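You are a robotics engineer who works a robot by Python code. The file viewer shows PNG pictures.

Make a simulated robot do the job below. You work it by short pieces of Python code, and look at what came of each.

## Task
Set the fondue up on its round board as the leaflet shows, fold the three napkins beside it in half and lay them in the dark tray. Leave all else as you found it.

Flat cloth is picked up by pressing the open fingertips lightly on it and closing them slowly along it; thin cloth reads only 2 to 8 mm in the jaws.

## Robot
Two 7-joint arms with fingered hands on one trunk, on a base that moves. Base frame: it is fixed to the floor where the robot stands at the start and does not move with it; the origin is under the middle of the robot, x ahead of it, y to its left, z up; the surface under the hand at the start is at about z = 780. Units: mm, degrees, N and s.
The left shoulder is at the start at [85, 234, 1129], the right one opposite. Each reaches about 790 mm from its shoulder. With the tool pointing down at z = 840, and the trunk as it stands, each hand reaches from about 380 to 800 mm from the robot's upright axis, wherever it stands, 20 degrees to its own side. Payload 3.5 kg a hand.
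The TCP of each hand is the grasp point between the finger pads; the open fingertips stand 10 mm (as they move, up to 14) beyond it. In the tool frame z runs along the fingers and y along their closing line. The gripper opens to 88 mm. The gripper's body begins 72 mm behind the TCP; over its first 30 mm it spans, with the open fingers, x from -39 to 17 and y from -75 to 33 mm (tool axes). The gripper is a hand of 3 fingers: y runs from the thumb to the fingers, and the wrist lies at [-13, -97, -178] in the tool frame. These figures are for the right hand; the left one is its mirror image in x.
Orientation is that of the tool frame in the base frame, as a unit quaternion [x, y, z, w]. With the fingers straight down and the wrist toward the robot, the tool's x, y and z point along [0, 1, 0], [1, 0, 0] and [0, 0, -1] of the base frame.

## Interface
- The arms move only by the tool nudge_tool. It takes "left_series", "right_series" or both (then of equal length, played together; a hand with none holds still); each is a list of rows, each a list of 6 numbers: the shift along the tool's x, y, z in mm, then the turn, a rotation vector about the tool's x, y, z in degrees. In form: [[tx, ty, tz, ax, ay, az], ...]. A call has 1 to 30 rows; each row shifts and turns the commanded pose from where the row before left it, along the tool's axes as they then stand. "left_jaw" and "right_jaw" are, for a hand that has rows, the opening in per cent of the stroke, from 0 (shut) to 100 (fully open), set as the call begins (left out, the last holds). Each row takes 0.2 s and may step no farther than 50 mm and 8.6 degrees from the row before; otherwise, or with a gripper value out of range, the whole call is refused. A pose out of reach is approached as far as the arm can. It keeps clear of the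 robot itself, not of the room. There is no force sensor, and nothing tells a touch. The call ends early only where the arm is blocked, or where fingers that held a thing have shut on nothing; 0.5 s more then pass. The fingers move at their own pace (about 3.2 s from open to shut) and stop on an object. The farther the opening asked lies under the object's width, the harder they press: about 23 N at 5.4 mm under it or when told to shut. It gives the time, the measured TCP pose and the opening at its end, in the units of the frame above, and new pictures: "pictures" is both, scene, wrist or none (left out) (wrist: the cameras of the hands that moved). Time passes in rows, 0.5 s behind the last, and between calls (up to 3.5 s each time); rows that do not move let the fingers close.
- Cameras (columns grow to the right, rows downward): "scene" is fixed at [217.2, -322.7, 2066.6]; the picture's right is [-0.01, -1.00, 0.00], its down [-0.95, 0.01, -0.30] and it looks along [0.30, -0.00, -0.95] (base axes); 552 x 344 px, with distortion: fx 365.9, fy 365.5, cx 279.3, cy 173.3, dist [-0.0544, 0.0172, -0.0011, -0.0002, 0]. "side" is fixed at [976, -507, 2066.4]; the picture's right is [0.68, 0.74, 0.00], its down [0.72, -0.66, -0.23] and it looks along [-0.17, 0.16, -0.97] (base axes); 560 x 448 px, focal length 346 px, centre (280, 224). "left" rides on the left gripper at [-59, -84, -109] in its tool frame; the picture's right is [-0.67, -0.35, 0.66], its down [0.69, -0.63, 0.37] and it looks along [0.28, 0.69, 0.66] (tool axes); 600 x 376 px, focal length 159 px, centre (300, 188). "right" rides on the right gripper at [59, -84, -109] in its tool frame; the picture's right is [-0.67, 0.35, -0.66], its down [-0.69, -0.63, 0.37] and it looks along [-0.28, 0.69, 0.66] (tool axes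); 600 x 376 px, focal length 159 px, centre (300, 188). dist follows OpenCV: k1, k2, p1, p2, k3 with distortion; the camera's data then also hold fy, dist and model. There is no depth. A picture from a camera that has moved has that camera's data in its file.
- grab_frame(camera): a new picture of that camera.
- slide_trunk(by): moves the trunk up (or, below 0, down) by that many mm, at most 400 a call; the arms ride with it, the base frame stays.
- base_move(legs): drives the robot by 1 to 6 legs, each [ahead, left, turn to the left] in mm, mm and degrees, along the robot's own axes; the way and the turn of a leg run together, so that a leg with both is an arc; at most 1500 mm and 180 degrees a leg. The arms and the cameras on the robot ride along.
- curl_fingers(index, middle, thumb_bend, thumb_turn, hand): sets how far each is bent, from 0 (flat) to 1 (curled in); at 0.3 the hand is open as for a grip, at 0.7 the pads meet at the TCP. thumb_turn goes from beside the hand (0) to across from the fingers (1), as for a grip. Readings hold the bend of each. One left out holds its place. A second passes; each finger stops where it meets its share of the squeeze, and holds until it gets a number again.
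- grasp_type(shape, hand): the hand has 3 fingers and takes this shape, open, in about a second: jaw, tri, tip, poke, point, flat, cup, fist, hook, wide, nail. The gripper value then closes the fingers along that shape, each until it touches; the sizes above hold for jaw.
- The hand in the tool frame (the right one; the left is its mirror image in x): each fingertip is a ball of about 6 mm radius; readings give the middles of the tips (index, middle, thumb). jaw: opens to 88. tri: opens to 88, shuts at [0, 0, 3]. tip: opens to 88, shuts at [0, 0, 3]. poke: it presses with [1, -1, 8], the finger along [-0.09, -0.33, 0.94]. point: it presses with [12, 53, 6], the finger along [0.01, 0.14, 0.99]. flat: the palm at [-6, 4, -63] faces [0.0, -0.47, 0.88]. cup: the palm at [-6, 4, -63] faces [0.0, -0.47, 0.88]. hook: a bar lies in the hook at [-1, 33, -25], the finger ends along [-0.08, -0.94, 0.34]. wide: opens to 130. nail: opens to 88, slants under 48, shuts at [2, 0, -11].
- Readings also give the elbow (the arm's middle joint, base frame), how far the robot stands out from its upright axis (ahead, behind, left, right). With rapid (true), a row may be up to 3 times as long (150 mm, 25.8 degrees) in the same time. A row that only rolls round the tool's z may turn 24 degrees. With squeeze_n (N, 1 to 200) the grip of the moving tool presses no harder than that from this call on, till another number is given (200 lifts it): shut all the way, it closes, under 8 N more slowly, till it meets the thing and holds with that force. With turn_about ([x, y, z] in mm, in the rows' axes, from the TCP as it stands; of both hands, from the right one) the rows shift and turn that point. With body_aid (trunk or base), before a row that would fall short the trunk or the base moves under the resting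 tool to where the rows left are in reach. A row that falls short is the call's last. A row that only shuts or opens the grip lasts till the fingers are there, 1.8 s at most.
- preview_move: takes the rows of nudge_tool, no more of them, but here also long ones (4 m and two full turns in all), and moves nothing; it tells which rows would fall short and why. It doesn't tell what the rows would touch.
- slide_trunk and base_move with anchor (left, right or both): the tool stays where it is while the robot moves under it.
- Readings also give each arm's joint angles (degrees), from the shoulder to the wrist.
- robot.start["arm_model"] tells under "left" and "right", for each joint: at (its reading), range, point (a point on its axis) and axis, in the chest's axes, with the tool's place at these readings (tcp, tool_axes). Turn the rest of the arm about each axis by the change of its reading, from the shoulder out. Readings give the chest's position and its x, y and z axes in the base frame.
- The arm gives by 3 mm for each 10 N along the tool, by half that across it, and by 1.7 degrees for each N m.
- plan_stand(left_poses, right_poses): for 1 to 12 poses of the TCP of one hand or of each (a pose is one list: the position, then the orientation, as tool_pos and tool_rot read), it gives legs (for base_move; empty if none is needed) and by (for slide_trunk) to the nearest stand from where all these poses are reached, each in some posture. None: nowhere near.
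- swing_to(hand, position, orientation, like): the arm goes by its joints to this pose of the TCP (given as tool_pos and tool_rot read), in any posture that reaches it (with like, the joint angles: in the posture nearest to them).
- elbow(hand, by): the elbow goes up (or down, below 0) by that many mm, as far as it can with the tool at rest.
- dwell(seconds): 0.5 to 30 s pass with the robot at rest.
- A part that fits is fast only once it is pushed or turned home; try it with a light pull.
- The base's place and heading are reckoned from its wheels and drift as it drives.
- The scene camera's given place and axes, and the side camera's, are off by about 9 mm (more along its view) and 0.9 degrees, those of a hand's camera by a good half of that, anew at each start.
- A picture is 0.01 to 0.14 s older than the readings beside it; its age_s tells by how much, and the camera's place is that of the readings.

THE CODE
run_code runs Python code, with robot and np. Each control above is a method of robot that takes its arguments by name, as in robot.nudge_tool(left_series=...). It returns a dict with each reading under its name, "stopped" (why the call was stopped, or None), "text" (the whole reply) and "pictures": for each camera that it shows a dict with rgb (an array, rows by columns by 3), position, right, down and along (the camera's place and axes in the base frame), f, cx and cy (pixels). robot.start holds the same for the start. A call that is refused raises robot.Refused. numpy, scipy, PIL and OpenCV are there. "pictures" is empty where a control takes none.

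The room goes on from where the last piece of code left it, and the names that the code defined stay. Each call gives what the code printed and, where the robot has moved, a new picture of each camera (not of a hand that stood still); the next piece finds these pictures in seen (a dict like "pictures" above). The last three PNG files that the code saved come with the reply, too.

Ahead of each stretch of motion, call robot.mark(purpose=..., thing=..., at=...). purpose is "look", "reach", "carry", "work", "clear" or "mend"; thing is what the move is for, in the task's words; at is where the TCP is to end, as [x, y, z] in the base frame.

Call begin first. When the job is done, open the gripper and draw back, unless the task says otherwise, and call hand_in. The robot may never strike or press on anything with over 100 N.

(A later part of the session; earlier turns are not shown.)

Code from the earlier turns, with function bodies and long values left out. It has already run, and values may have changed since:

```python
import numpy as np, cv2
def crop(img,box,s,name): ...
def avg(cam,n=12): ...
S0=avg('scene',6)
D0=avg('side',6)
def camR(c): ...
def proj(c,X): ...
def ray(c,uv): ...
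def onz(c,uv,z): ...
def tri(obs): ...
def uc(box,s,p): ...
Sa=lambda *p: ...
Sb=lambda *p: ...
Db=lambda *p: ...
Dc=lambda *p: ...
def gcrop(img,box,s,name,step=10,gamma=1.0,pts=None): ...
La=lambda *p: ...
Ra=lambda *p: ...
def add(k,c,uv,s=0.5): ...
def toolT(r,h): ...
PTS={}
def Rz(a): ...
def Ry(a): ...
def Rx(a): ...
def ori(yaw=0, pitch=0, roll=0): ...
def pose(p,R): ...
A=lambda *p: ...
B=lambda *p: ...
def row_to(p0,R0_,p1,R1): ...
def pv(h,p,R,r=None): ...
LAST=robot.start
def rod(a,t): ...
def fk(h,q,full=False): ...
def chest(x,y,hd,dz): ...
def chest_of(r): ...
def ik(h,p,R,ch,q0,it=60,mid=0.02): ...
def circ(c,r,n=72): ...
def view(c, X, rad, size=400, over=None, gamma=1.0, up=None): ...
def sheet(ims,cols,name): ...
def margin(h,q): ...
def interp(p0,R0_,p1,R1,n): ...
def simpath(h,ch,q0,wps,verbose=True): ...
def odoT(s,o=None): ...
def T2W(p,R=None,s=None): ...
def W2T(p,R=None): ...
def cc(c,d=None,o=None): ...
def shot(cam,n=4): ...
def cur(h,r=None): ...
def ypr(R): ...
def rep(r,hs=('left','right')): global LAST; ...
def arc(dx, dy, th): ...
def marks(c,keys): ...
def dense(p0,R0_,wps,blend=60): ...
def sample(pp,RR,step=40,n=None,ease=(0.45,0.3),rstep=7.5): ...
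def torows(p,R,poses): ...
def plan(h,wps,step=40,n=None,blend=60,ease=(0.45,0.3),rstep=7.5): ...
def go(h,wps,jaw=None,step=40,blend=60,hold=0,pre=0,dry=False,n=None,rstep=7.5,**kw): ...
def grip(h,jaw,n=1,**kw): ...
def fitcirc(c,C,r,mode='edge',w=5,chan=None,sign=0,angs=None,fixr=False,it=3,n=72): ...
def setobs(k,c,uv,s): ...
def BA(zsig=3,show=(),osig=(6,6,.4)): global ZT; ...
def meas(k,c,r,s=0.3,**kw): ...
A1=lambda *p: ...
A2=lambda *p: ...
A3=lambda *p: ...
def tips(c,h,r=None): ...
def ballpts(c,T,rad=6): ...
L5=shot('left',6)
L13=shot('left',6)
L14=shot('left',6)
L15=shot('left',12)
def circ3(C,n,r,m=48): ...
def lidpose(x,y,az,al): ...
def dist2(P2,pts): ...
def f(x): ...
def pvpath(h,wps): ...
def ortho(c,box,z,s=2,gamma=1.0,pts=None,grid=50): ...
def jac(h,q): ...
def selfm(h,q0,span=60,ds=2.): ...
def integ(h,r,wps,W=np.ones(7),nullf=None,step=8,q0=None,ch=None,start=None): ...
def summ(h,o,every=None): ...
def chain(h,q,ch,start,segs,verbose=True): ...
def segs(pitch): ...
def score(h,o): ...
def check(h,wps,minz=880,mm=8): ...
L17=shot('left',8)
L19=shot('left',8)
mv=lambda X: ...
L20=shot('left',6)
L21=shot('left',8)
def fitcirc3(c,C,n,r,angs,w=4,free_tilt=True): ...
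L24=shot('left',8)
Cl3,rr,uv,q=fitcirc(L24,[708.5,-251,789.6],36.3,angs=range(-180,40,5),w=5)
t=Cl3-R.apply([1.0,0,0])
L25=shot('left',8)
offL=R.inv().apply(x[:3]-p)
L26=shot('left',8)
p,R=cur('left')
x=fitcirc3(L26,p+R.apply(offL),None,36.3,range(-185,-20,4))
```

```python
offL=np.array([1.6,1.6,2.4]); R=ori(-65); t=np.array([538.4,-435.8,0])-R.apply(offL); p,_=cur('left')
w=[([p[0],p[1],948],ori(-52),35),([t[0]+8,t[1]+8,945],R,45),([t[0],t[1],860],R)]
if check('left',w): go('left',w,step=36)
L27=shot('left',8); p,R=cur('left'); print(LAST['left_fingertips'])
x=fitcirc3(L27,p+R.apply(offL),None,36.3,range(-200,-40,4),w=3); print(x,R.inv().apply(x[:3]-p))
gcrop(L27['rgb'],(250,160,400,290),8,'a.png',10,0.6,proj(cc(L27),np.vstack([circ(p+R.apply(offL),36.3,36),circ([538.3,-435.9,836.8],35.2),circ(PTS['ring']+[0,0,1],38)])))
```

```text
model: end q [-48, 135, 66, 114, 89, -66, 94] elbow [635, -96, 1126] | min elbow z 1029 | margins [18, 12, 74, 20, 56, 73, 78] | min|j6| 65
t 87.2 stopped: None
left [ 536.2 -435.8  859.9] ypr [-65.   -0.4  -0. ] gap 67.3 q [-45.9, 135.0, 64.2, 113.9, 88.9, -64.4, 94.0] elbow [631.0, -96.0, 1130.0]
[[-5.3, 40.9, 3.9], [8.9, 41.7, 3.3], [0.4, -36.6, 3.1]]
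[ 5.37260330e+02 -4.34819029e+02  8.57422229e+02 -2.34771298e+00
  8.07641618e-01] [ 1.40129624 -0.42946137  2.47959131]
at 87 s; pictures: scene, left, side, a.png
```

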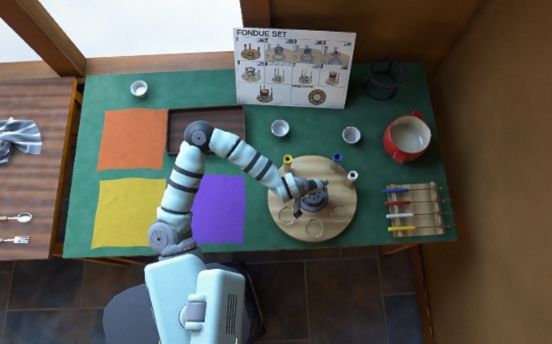

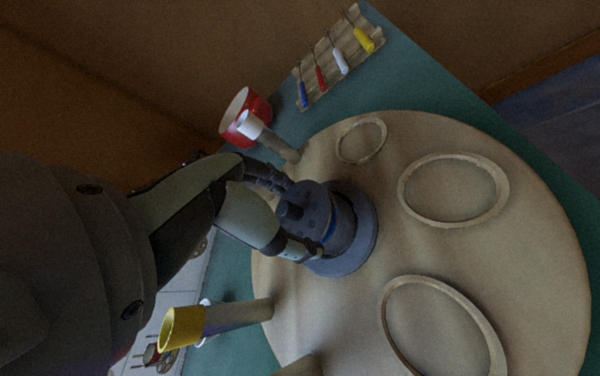

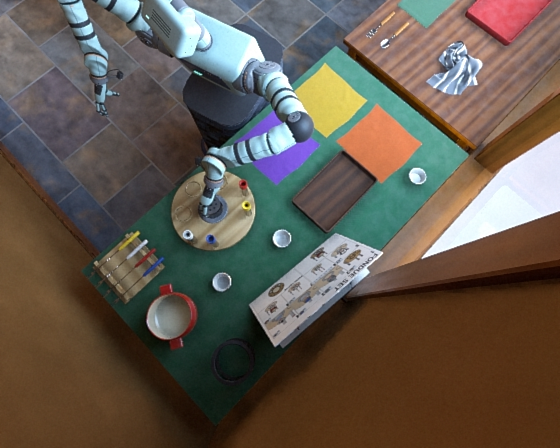

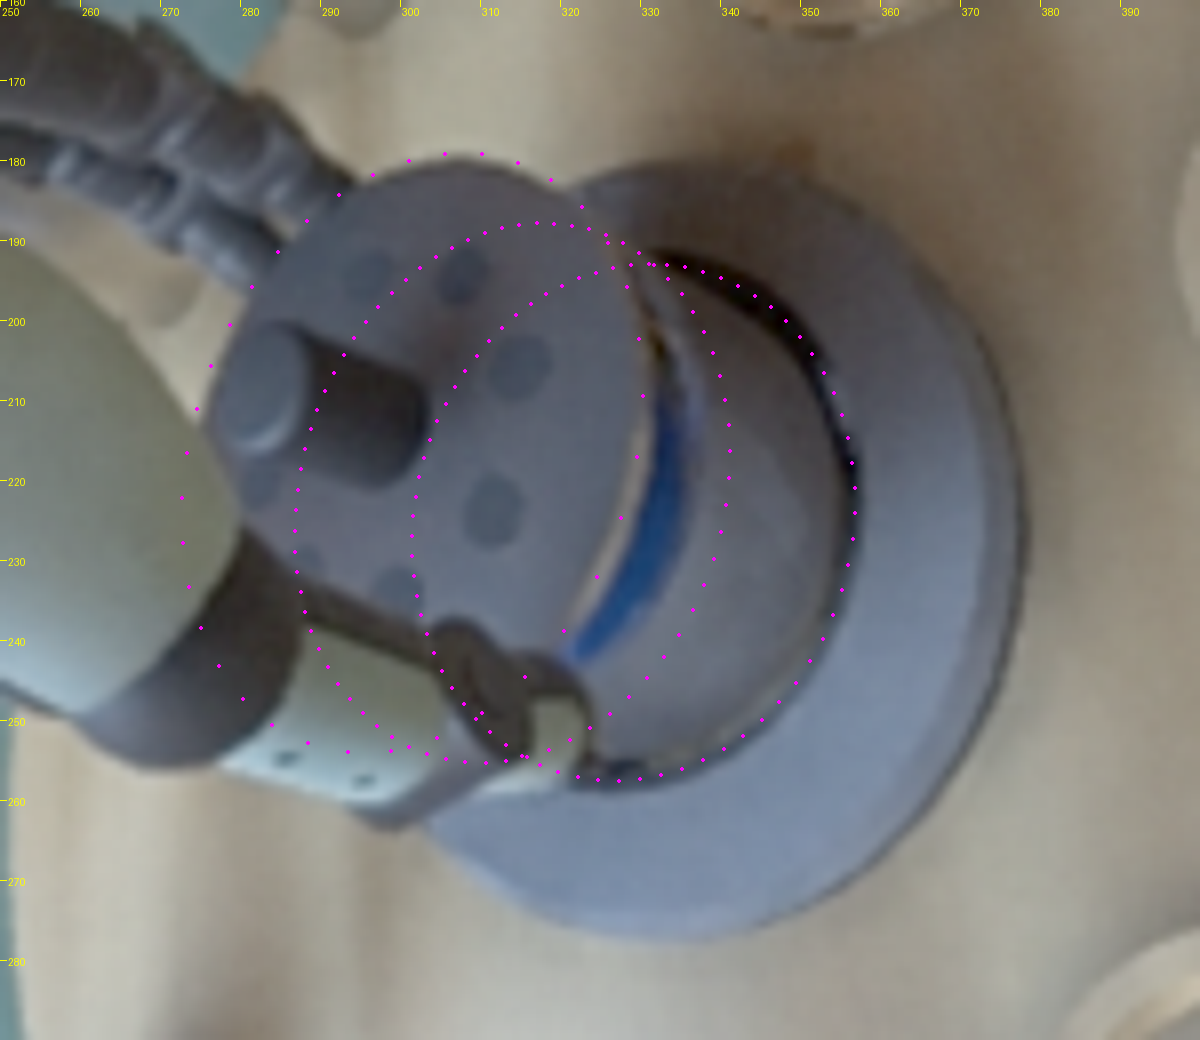

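```python
p,R=cur('left'); R=ori(-65); t=p+[1.4,-0.5,0]
go('left',[([t[0],t[1],852],R,3),([t[0],t[1],842.5],R)],step=8)
L28=shot('left',6)
robot.mark(purpose='clear',thing='burner lid',at=[t[0],t[1],885])
go('left',[([t[0],t[1],885],R)],jaw=84,pre=4,step=25)
L29=shot('left',8)
x=fitcirc3(L29,[539,-436.5,839.8],None,36.3,range(-200,30,4),w=4); print(x)
sheet([gcrop(L28['rgb'],(250,160,400,290),5,None,10,0.6),gcrop(L29['rgb'],(270,165,420,295),5,None,10,0.6,proj(cc(L29),circ(x[:3],36.3,36)))],2,'a.png')
```

```text
t 88.3 stopped: None
left [ 538.3 -436.4  842.8] ypr [-65.    0.3   0.2] gap 67.3 q [-47.6, 135.7, 62.8, 114.2, 84.4, -62.3, 96.3] elbow [632.0, -100.0, 1126.0]
t 91.1 stopped: None
left [ 537.1 -436.   884.5] ypr [-65.   -0.   -0.2] gap 84.1 q [-43.8, 133.7, 66.2, 113.2, 93.5, -67.3, 91.4] elbow [632.0, -88.0, 1134.0]
[ 5.40770444e+02 -4.37732082e+02  8.38851637e+02  1.69091759e-01
  4.30484405e-01]
at 91 s; pictures: scene, left, side, a.png
```

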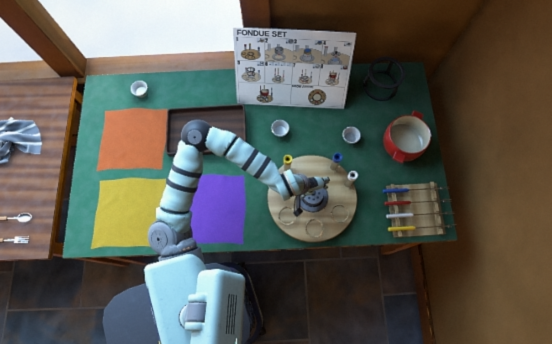

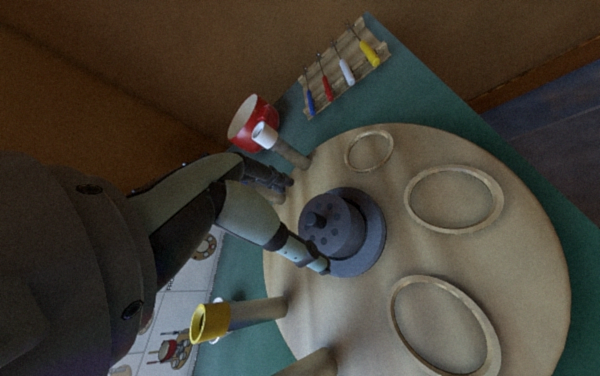

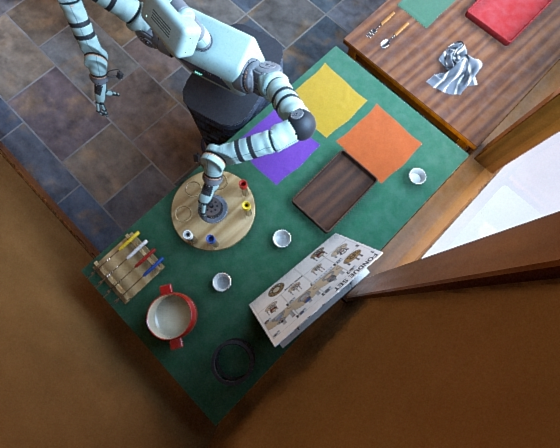

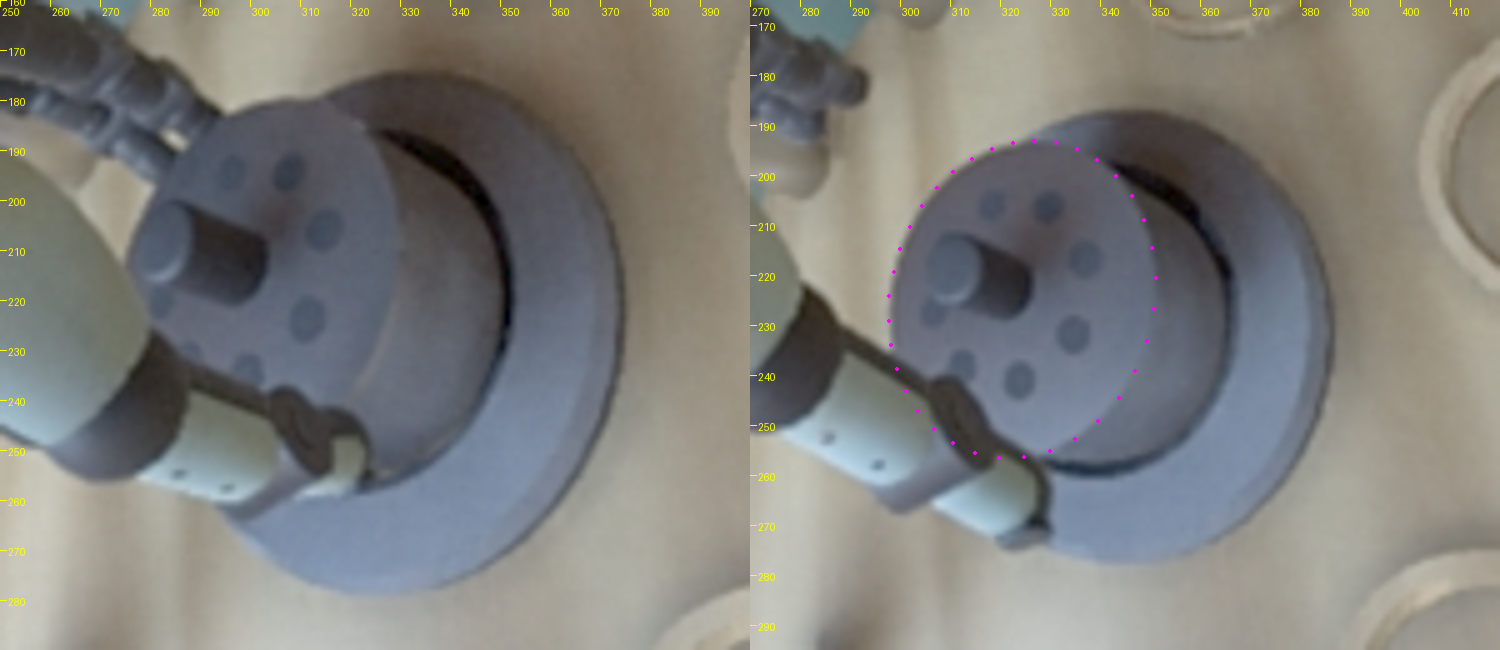

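```python
S4=shot('scene',8);D4=shot('side',8)
bx=(640,940,-270,160)
sheet([ortho(D0,bx,808,2.2,0.6),ortho(S0,bx,808,2.2,0.6),ortho(D4,bx,808,2.2,0.6),ortho(S4,bx,808,2.2,0.6)],2,'a.png')
sheet([view(L21,[730,-150,800],120,800,None,0.6)[0],view(L20,[730,-170,800],120,800,None,0.6)[0]],2,'b.png')
```

```text
at 91 s; pictures: a.png, b.png
```

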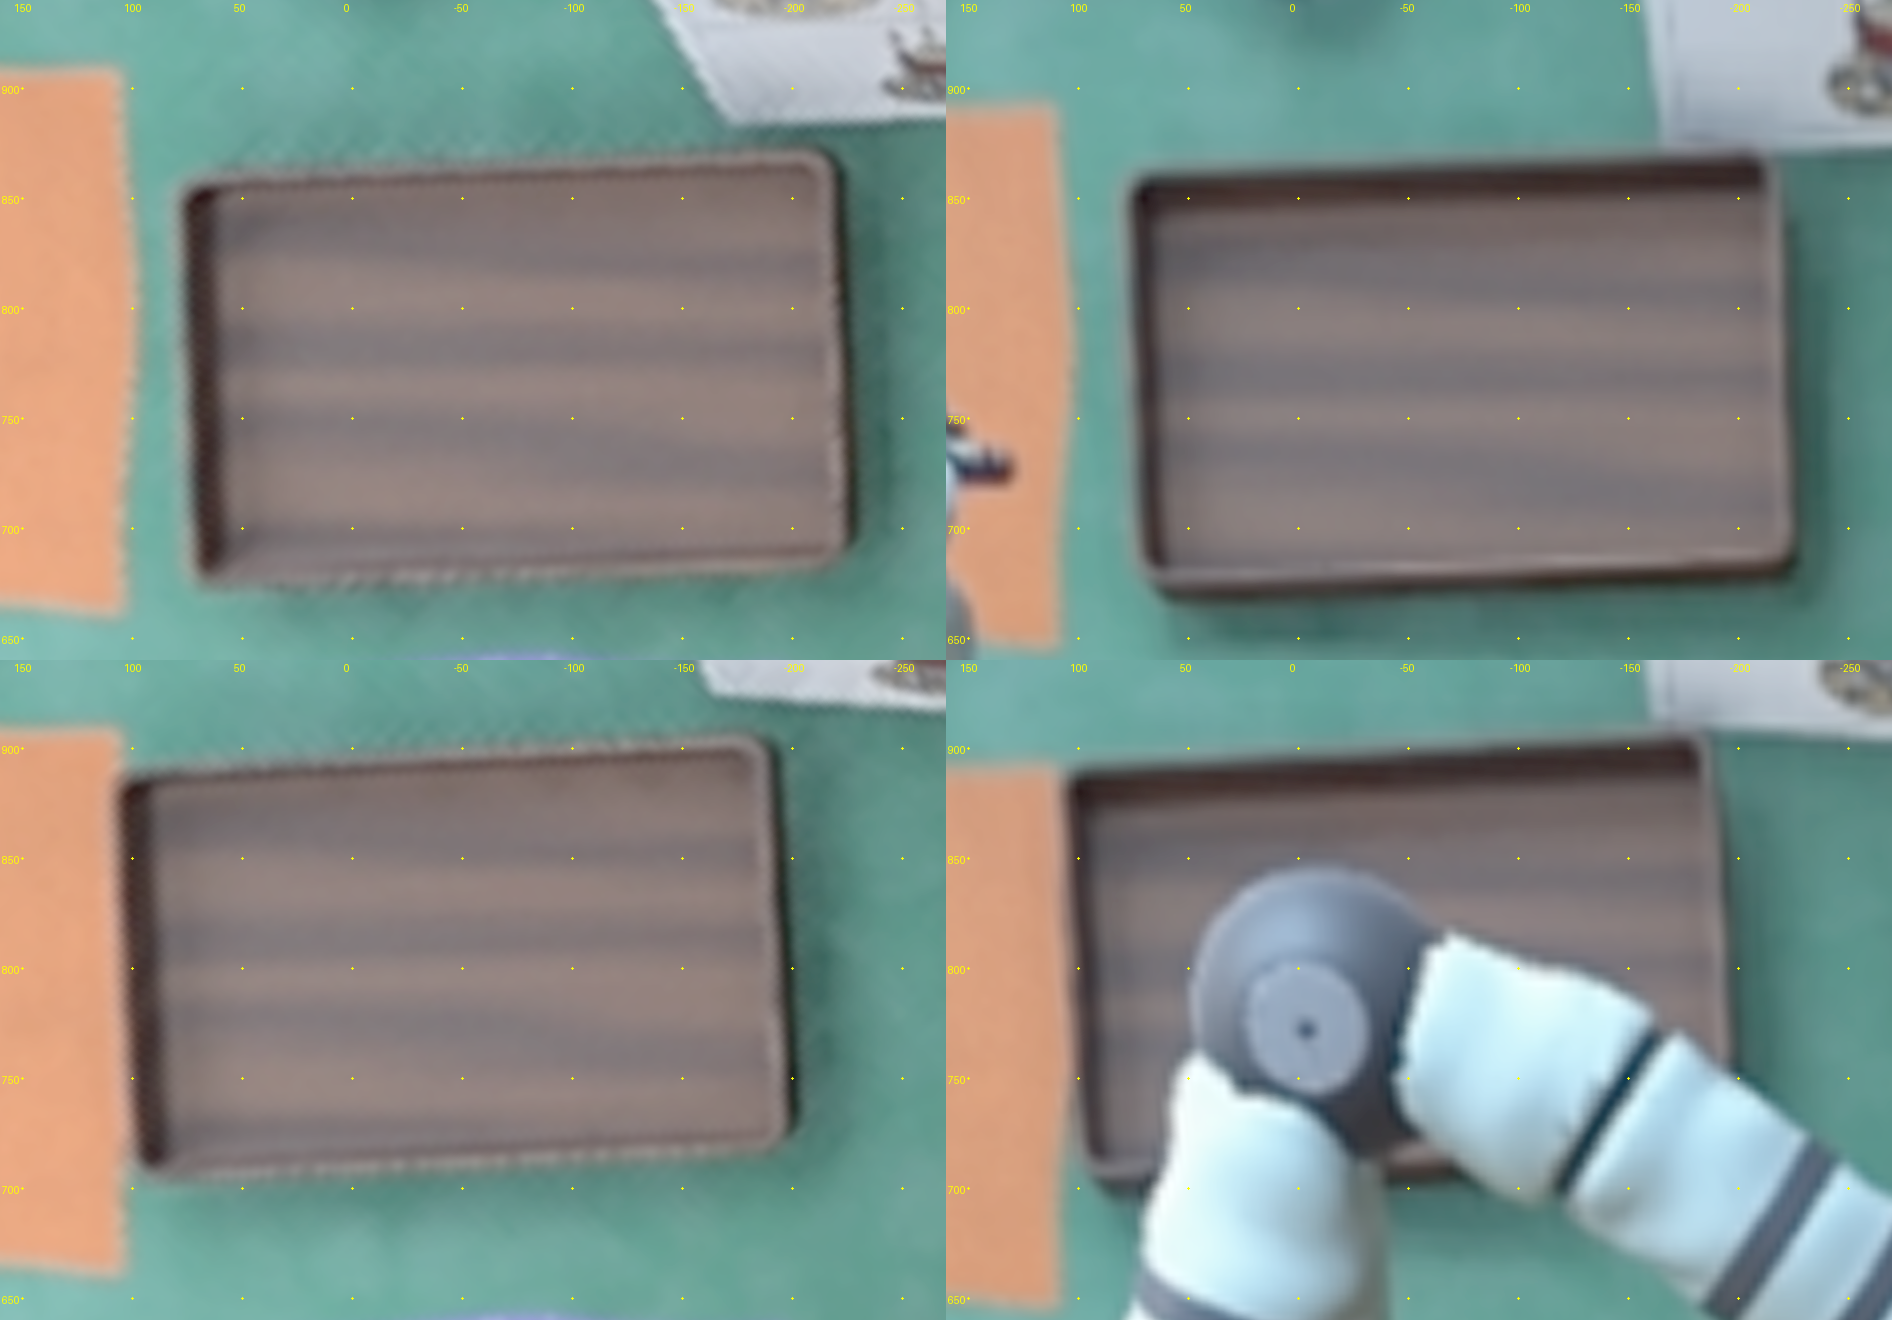

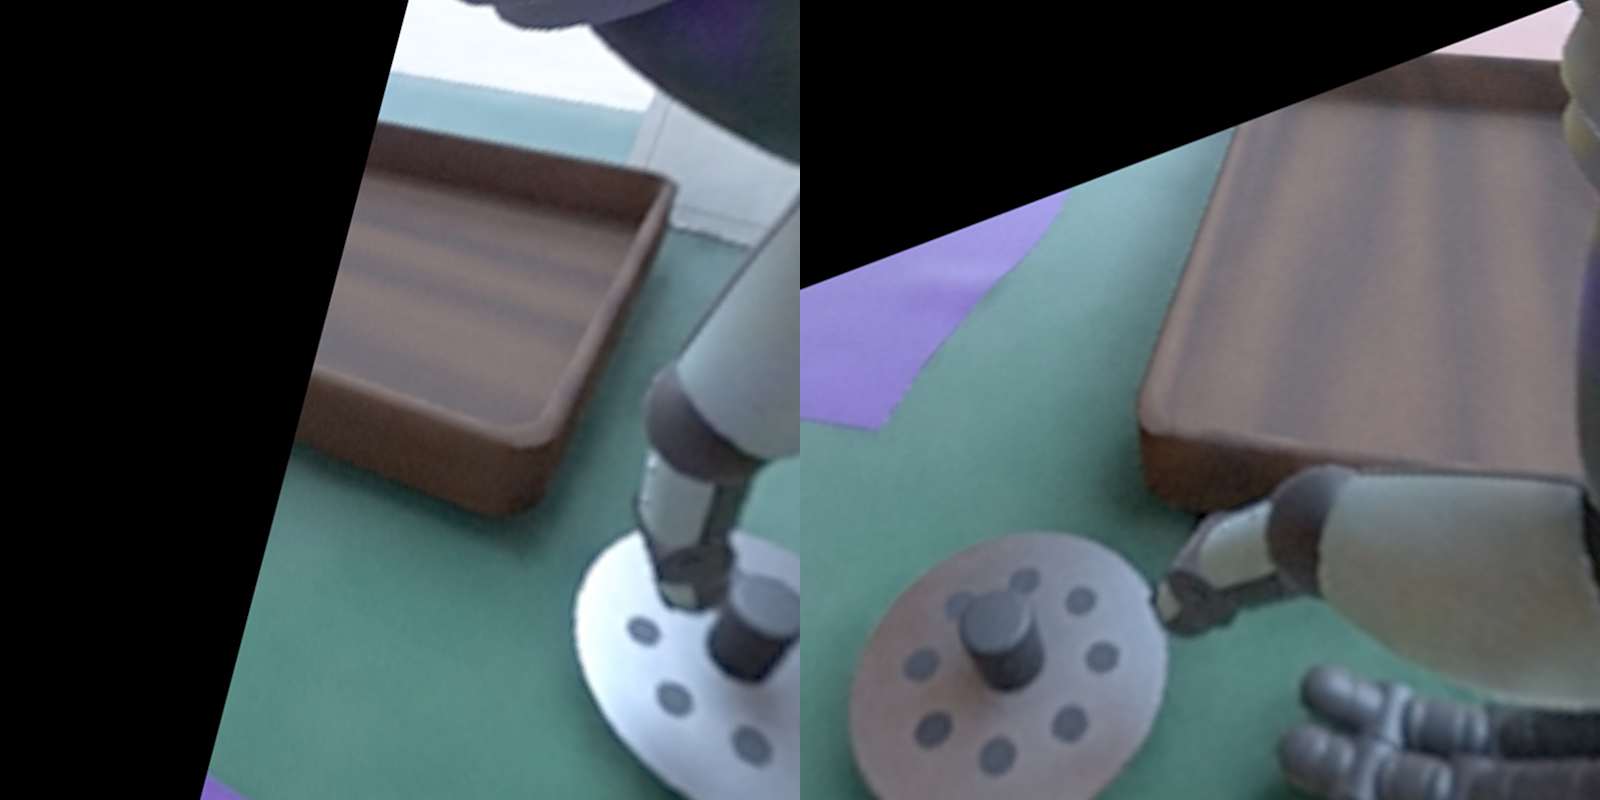

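```python
p,R=cur('left'); B1=PTS['bowl1']
for yaw,gp in((-8,(717.5,-122)),(3,(717.5,-122)),(3,(890,36))):
    Rt=ori(yaw); g=np.array([gp[0],gp[1],803.])
    print(yaw,gp)
    chain('left',LAST['left_joint angles'],chest_of(LAST),cur('left'),[('tray',[([p[0]+10,p[1]+10,950],ori(-62)),([gp[0],gp[1]-60,935],ori(yaw-10)),(g+[0,0,35],Rt),(g,Rt)]),('slide',[(g+[-32,-28,0],Rt)]),('bowl',[(g+[-25,-20,70],Rt),([B1[0]-20,B1[1]-10,880],ori(18)),([B1[0],B1[1],803],ori(20))]),('up',[([B1[0]-30,B1[1]-10,900],ori(15)),([750,100,960],ori(-20))])])
```

```text
-8 (717.5, -122)
   tray end q [-35, 66, 52, 138, 84, -112, 119] elbow [608, 194, 957] | min elbow z 956 | margins [23, 14, 74, 6, 52, 44, 52] | min|j6| 68
   slide end q [-34, 76, 48, 142, 87, -116, 133] elbow [633, 164, 984] | min elbow z 960 | margins [31, 71, 96, 2, 77, 48, 39] | min|j6| 112
   bowl end q [-20, 61, 83, 53, 61, -86, 42] elbow [611, 176, 916] | min elbow z 895 | margins [28, 71, 57, 2, 60, 38, 39] | min|j6| 85
   up end q [-42, 43, 105, 119, 124, -125, 62] elbow [502, 271, 937] | min elbow z 917 | margins [24, 66, 42, 25, 40, 38, 110] | min|j6| 87
3 (717.5, -122)
   tray end q [-36, 73, 50, 137, 89, -120, 138] elbow [624, 177, 978] | min elbow z 978 | margins [23, 14, 75, 7, 48, 35, 34] | min|j6| 68
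   slide end q [-36, 83, 47, 140, 94, -122, 152] elbow [646, 142, 1009] | min elbow z 982 | margins [30, 64, 97, 4, 70, 42, 20] | min|j6| 120
   bowl end q [-17, 61, 86, 53, 58, -88, 40] elbow [614, 169, 909] | min elbow z 875 | margins [27, 65, 55, 4, 53, 28, 21] | min|j6| 87
   up end q [-39, 43, 106, 119, 126, -131, 65] elbow [512, 263, 925] | min elbow z 902 | margins [27, 66, 41, 25, 38, 32, 107] | min|j6| 89
3 (890, 36)
   tray end q [-27, 52, 66, 102, 76, -100, 73] elbow [572, 209, 894] | min elbow z 894 | margins [23, 14, 68, 21, 56, 51, 77] | min|j6| 68
   slide end q [-28, 52, 64, 111, 77, -104, 83] elbow [567, 214, 896] | min elbow z 894 | margins [38, 75, 81, 33, 87, 60, 89] | min|j6| 100
   bowl end q [-25, 62, 78, 53, 67, -82, 44] elbow [607, 187, 929] | min elbow z 900 | margins [33, 75, 61, 34, 77, 53, 88] | min|j6| 82
   up end q [-48, 41, 104, 119, 122, -116, 58] elbow [486, 283, 958] | min elbow z 930 | margins [18, 64, 43, 25, 42, 48, 114] | min|j6| 83
at 91 s; pictures: none, as the robot has not moved
```

```python
p,R=cur('left'); Rt=ori(3); g=np.array([890.,32,803.])
robot.mark(purpose='mend',thing='dark tray',at=list(g))
w=[([p[0]+10,p[1]+10,952],ori(-62),35),([800,-110,930],ori(-20),120),(g+[0,0,45],Rt,30),(g+[0,0,25],Rt)]
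if check('left',w): go('left',w,jaw=34,step=42)
L30=shot('left',4)
ln=lambda a,b,n=30: np.linspace(a,b,n)
gcrop(L30['rgb'],(200,100,450,330),4.5,'a.png',10,0.6,proj(cc(L30),np.vstack([ln([888,105,808],[901,-190,808])])))
```

```text
model: end q [-29, 55, 69, 102, 80, -103, 75] elbow [579, 210, 910] | min elbow z 910 | margins [23, 14, 71, 19, 56, 52, 76] | min|j6| 68
t 95.2 stopped: None
left [891.8  31.8 828.1] ypr [ 3.   0.3 -0.3] gap 34.5 q [-30.3, 55.9, 68.4, 101.1, 79.4, -99.8, 74.6] elbow [578.0, 212.0, 917.0]
at 95 s; pictures: scene, left, side, a.png
```

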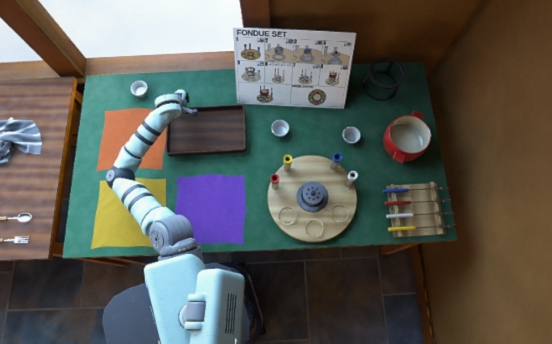

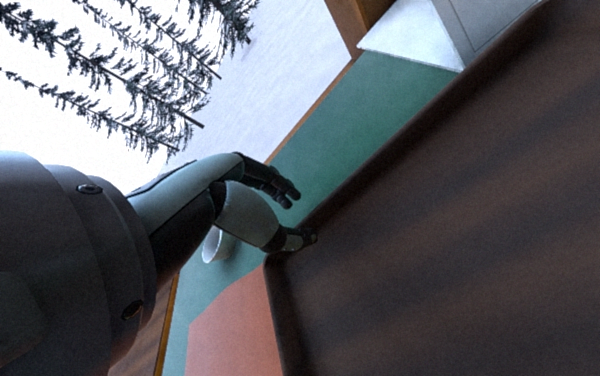

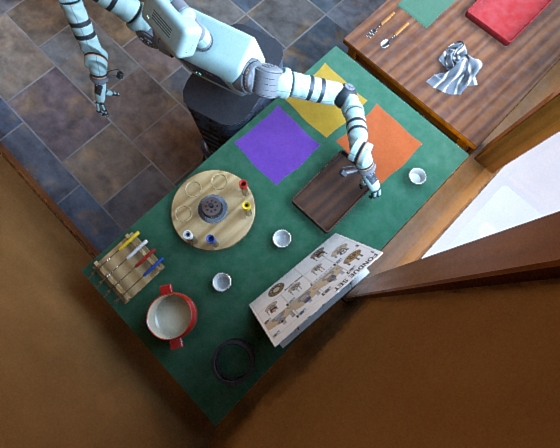

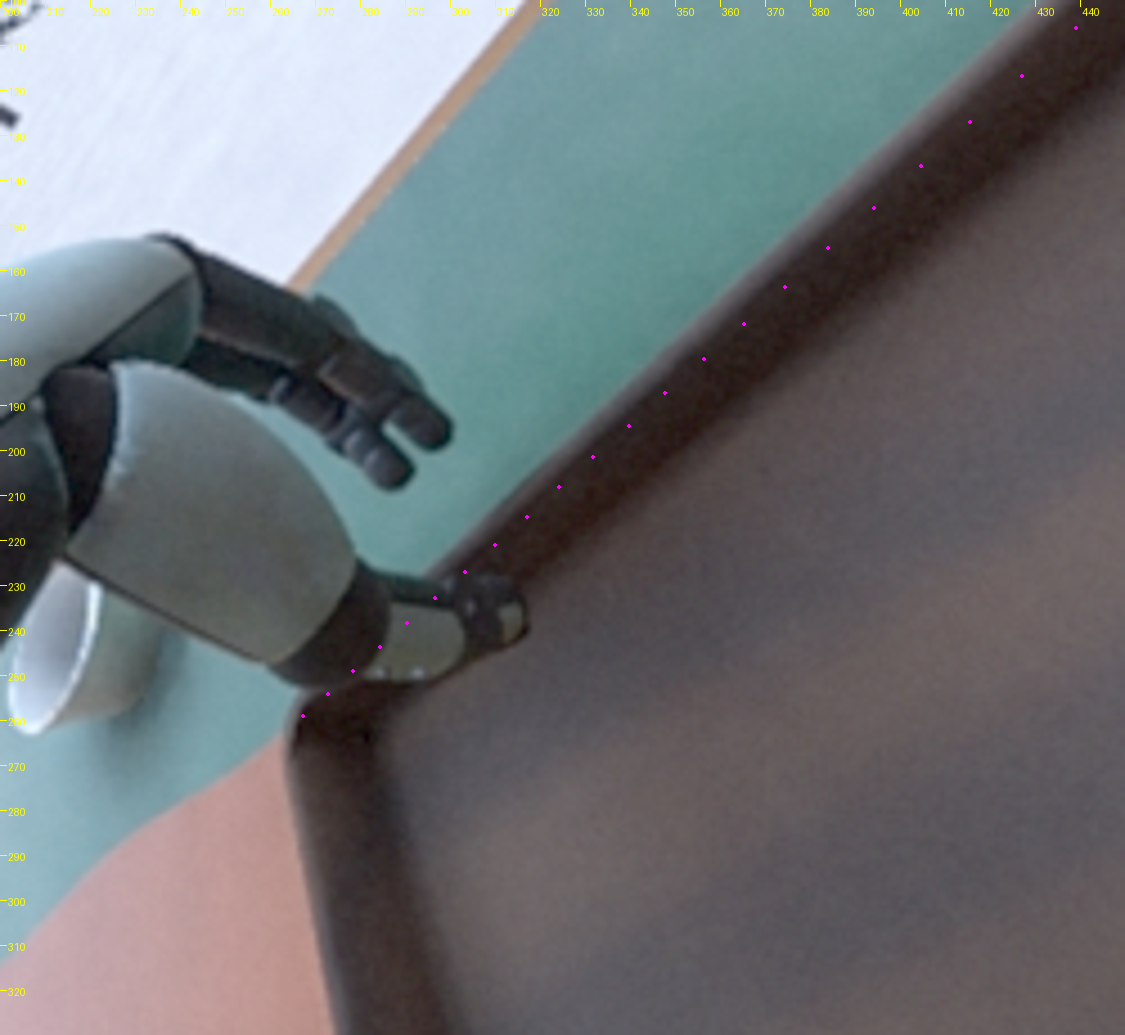

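```python
g=np.array([891.,32,804.])
go('left',[(g,Rt)],step=18)
grip('left',0,squeeze_n=14)
p,_=cur('left'); w=[(p+[-32,-28,0],Rt)]
if check('left',w): go('left',w,step=12)
p,_=cur('left')
robot.mark(purpose='reach',thing='bowl',at=[B1[0],B1[1],805])
Rb=ori(20); t=B1-Rb.apply([1,0,0])
w=[(p+[0,0,45],Rt,20),([t[0]-25,t[1]-40,868],ori(17),40),([t[0],t[1],845],Rb)]
if check('left',w): go('left',w,jaw=88,pre=2,step=24)
L31=shot('left',6);S5=shot('scene',4);D5=shot('side',4)
Cb,rr,uv,q=fitcirc(L31,B1,33.5,chan=[1,0,1],sign=-1,angs=range(-150,150,5)); print(Cb,rr,q,B1)
sheet([ortho(D0,bx,810,1.8,0.6),ortho(D5,bx,810,1.8,0.6)],2,'a.png')
```

```text
t 96.2 stopped: None
left [890.   32.6 804.5] ypr [ 2.8 -0.2  0.3] gap 35.1 q [-29.2, 54.2, 65.2, 101.1, 76.5, -97.5, 73.8] elbow [574.0, 212.0, 907.0]
t 98.5 stopped: None
left [890.1  32.3 804.2] ypr [ 3.  -0.2  0.2] gap 4.3 q [-29.2, 54.2, 65.2, 101.2, 76.4, -97.5, 73.8] elbow [574.0, 212.0, 907.0]
[[-5.2, 7.5, 2.4], [9.6, 6.7, 2.7], [0.2, -6.4, 2.0]]
model: end q [-31, 54, 63, 110, 77, -102, 84] elbow [572, 217, 908] | min elbow z 906 | margins [35, 77, 82, 34, 87, 62, 88] | min|j6| 98
t 100.1 stopped: None
left [858.    4.2 804.3] ypr [ 2.8 -0.2  0.3] gap 3.5 q [-31.0, 54.0, 63.1, 110.1, 77.5, -101.7, 83.9] elbow [571.0, 217.0, 910.0]
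model: end q [-30, 66, 81, 53, 72, -86, 46] elbow [611, 192, 955] | min elbow z 914 | margins [32, 78, 65, 34, 79, 58, 86] | min|j6| 85
t 106.1 stopped: None
left [982.8 230.3 844.4] ypr [20.3 -0.1 -0.1] gap 87.0 q [-29.6, 65.5, 80.9, 52.7, 71.7, -86.0, 46.1] elbow [609.0, 190.0, 954.0]
[983.94298368 231.34504623 813.50922922] 33.60578998998151 (60, 0.13) [983.82587674 229.89837503 813.50922922]
at 106 s; pictures: scene, left, side, a.png
```

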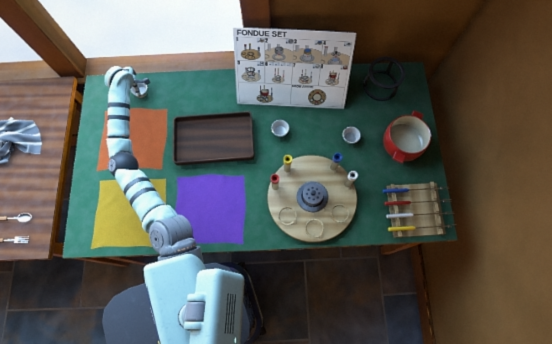

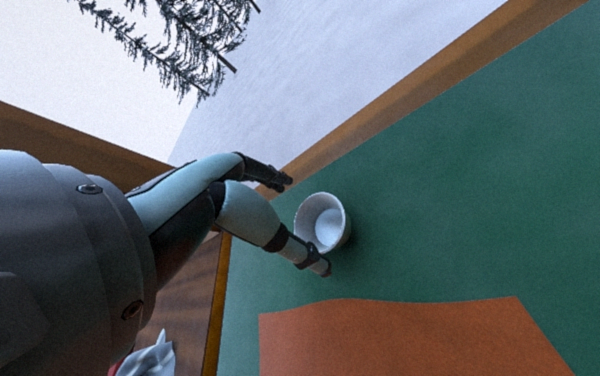

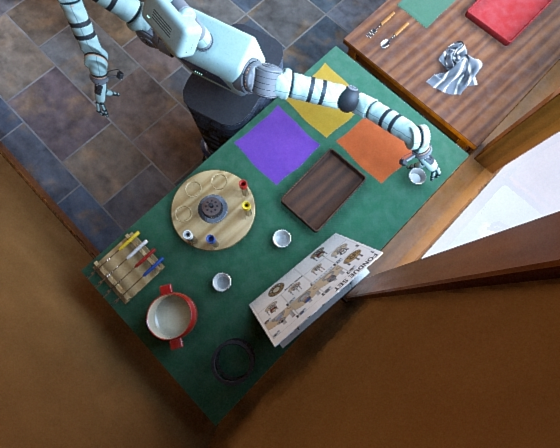

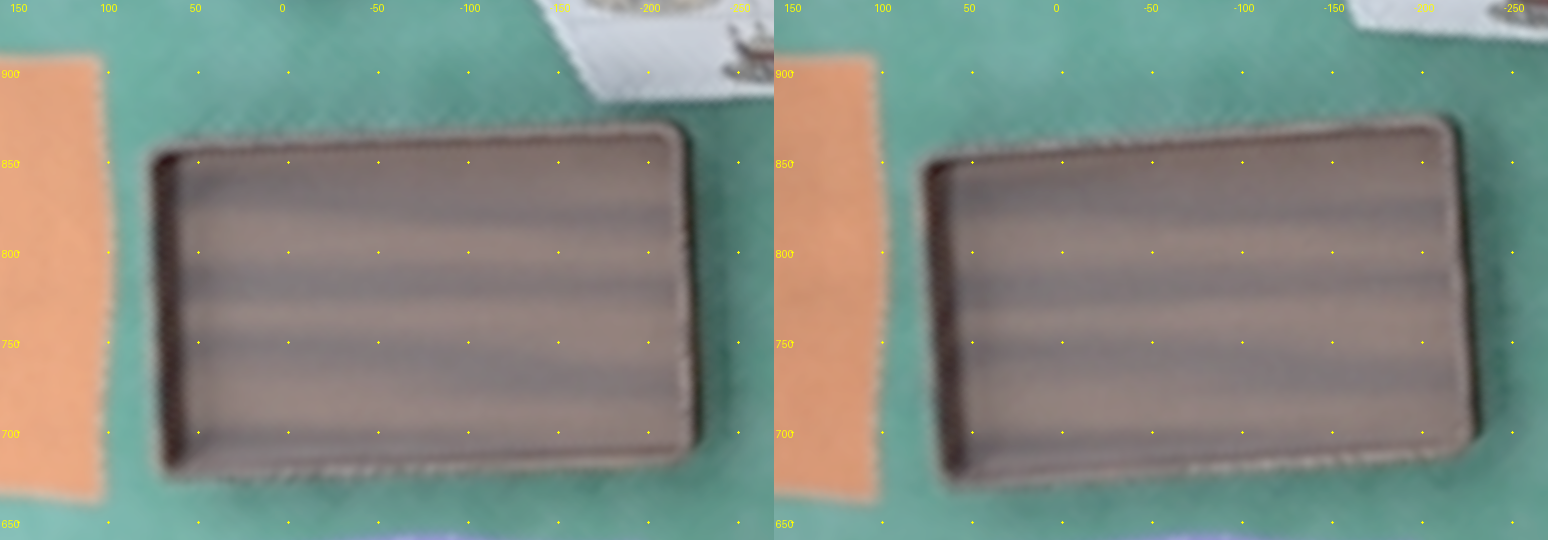

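```python
t=Cb-Rb.apply([1.2,0,0])
go('left',[([t[0],t[1],825],Rb,8),([t[0],t[1],806],Rb)],step=20)
grip('left',0,squeeze_n=10)
L32=shot('left',6); p,R=cur('left')
x=fitcirc3(L32,Cb,None,33.6,range(-120,60,4),w=4); offB=R.inv().apply(x[:3]-p); print(x,offB)
ST=PTS['standtop']; print(ST,PTS['potrim'])
ov=[circ(ST,68),circ(ST,56),circ([ST[0],ST[1],780],66)]
sheet([view(c,ST-[0,0,48],110,620,ov if c is not L13 else None,0.45)[0] for c in (L13,L14,S0,D0)],2,'a.png')
PT=PTS['potrim']
sheet([view(c,PT-[0,0,40],140,620,[circ(PT,75)],0.6)[0] for c in (L15,L5,S0,D0)],2,'b.png')
```

```text
t 107.4 stopped: None
left [985.5 229.6 805.7] ypr [19.8  0.4 -0.1] gap 87.0 q [-26.3, 62.9, 76.5, 52.4, 68.6, -80.3, 44.1] elbow [606.0, 188.0, 935.0]
t 109.9 stopped: None
left [985.4 229.5 806. ] ypr [19.8  0.4 -0.1] gap 67.3 q [-26.3, 62.9, 76.6, 52.4, 68.6, -80.4, 44.1] elbow [606.0, 188.0, 935.0]
[[-4.6, 38.2, 5.4], [9.9, 28.1, 3.8], [-0.9, -38.6, 4.2]]
[ 9.83638371e+02  2.29962529e+02  8.13210332e+02 -6.69132581e-02
  2.07303180e-01] [ 1.02418576 -1.42480429 -7.22276992]
[1003.66805435 -735.0202801   876.85833437] [ 747.62295686 -795.03147831  873.63430171]
at 110 s; pictures: scene, left, side, a.png, b.png
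```

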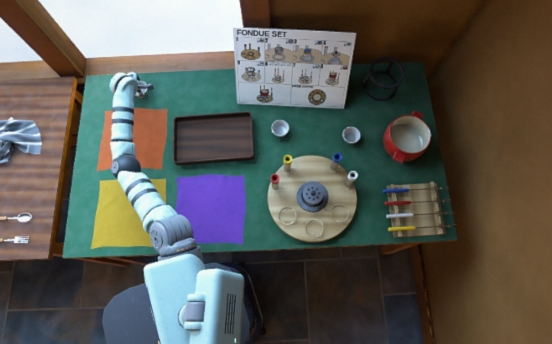

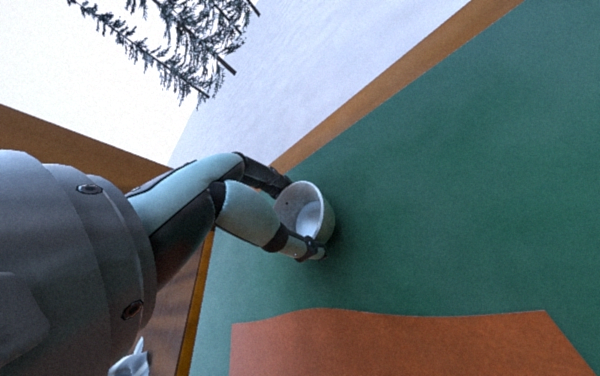

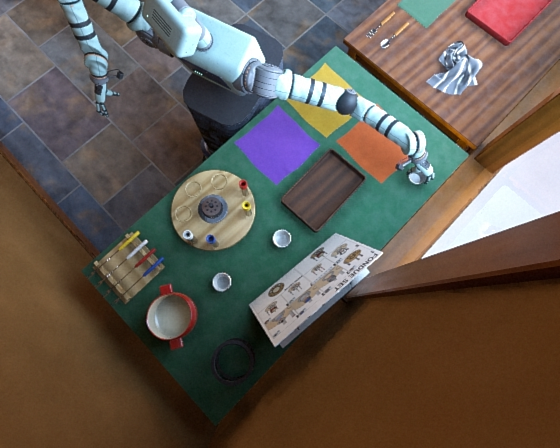

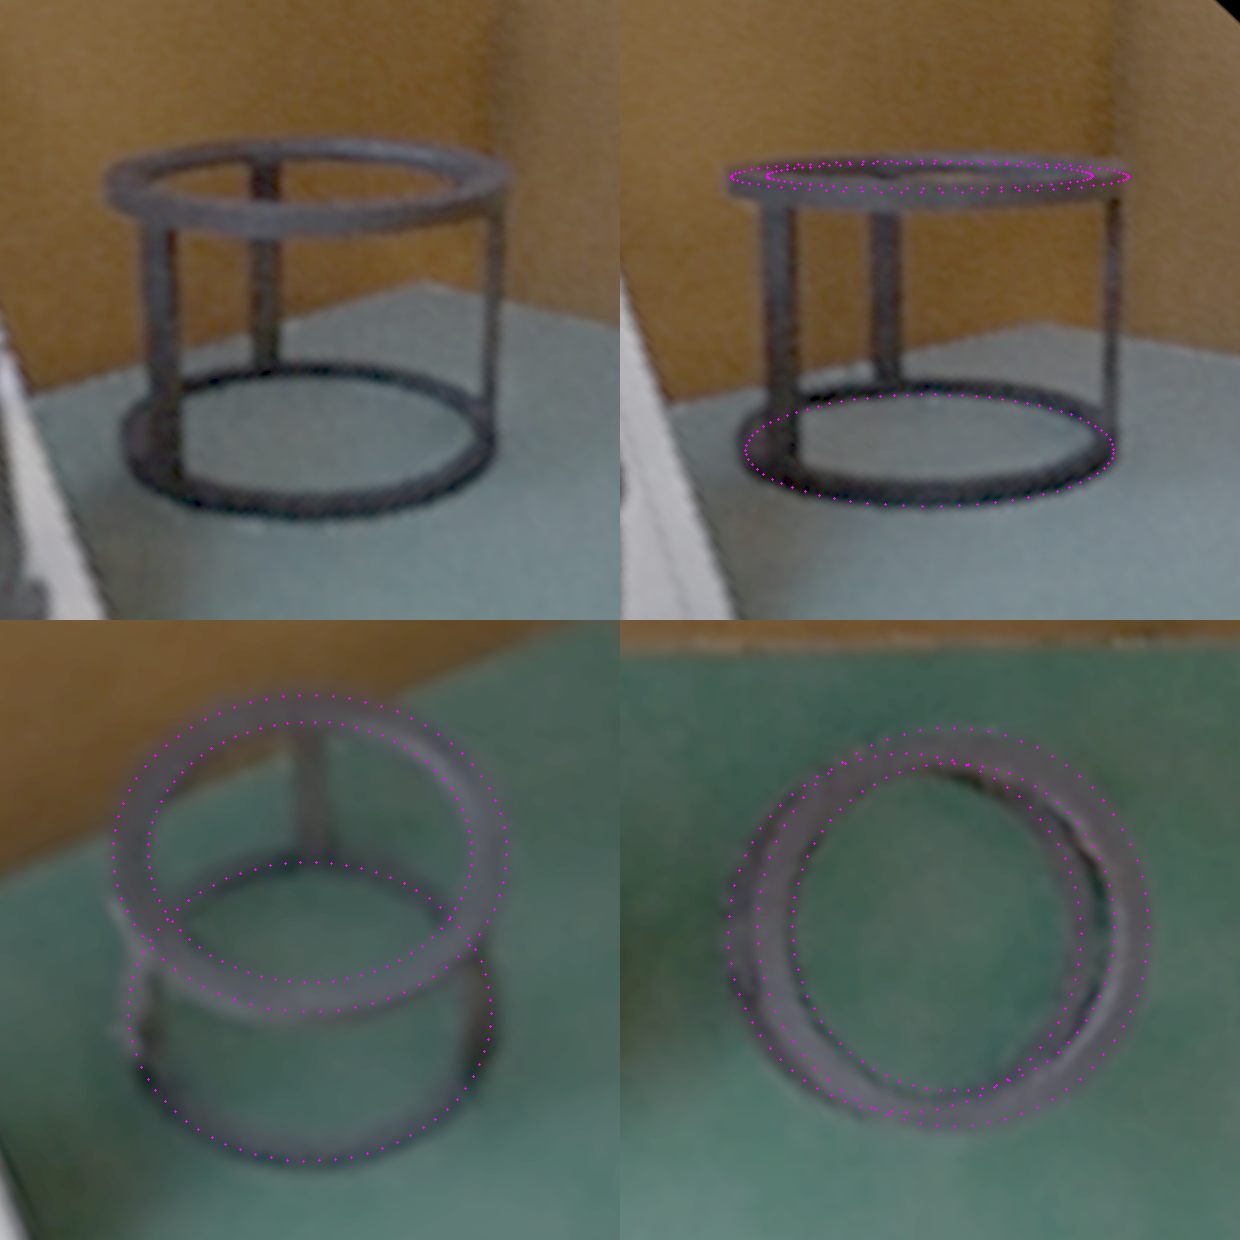

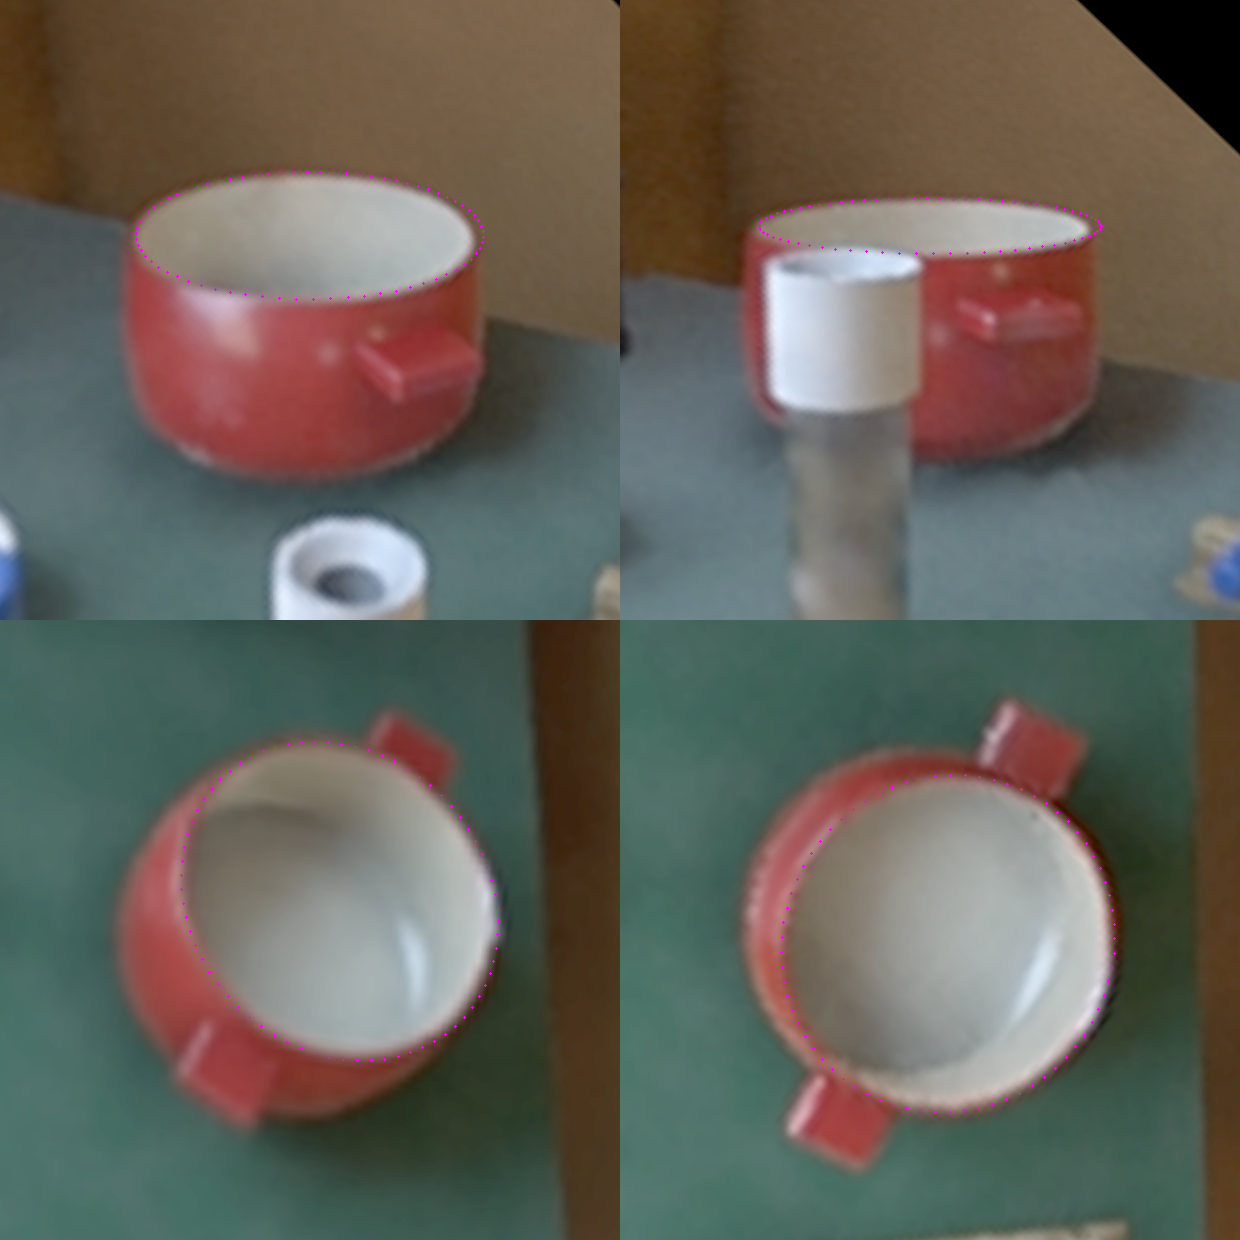

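```python
L33=shot('left',10)
gcrop(L33['rgb'],(250,160,360,280),9,'a.png',10,0.7,proj(cc(L33),np.vstack([circ(x[:3],33.6,36),ballpts(L33,tips(L33,'left'),5)])))
print(LAST['left_bend'])
sheet([view(L19,PTS['bowl2']-[0,0,15],50,600,None,0.7)[0],view(L17,PTS['bowl2']-[0,0,15],50,600,[circ(PTS['bowl2'],33.6),circ([*PTS['bowl2'][:2],780],25)],0.7)[0]],2,'b.png')
```

```text
[0.39, 0.5, 0.37, 0.98]
at 110 s; pictures: a.png, b.png
```

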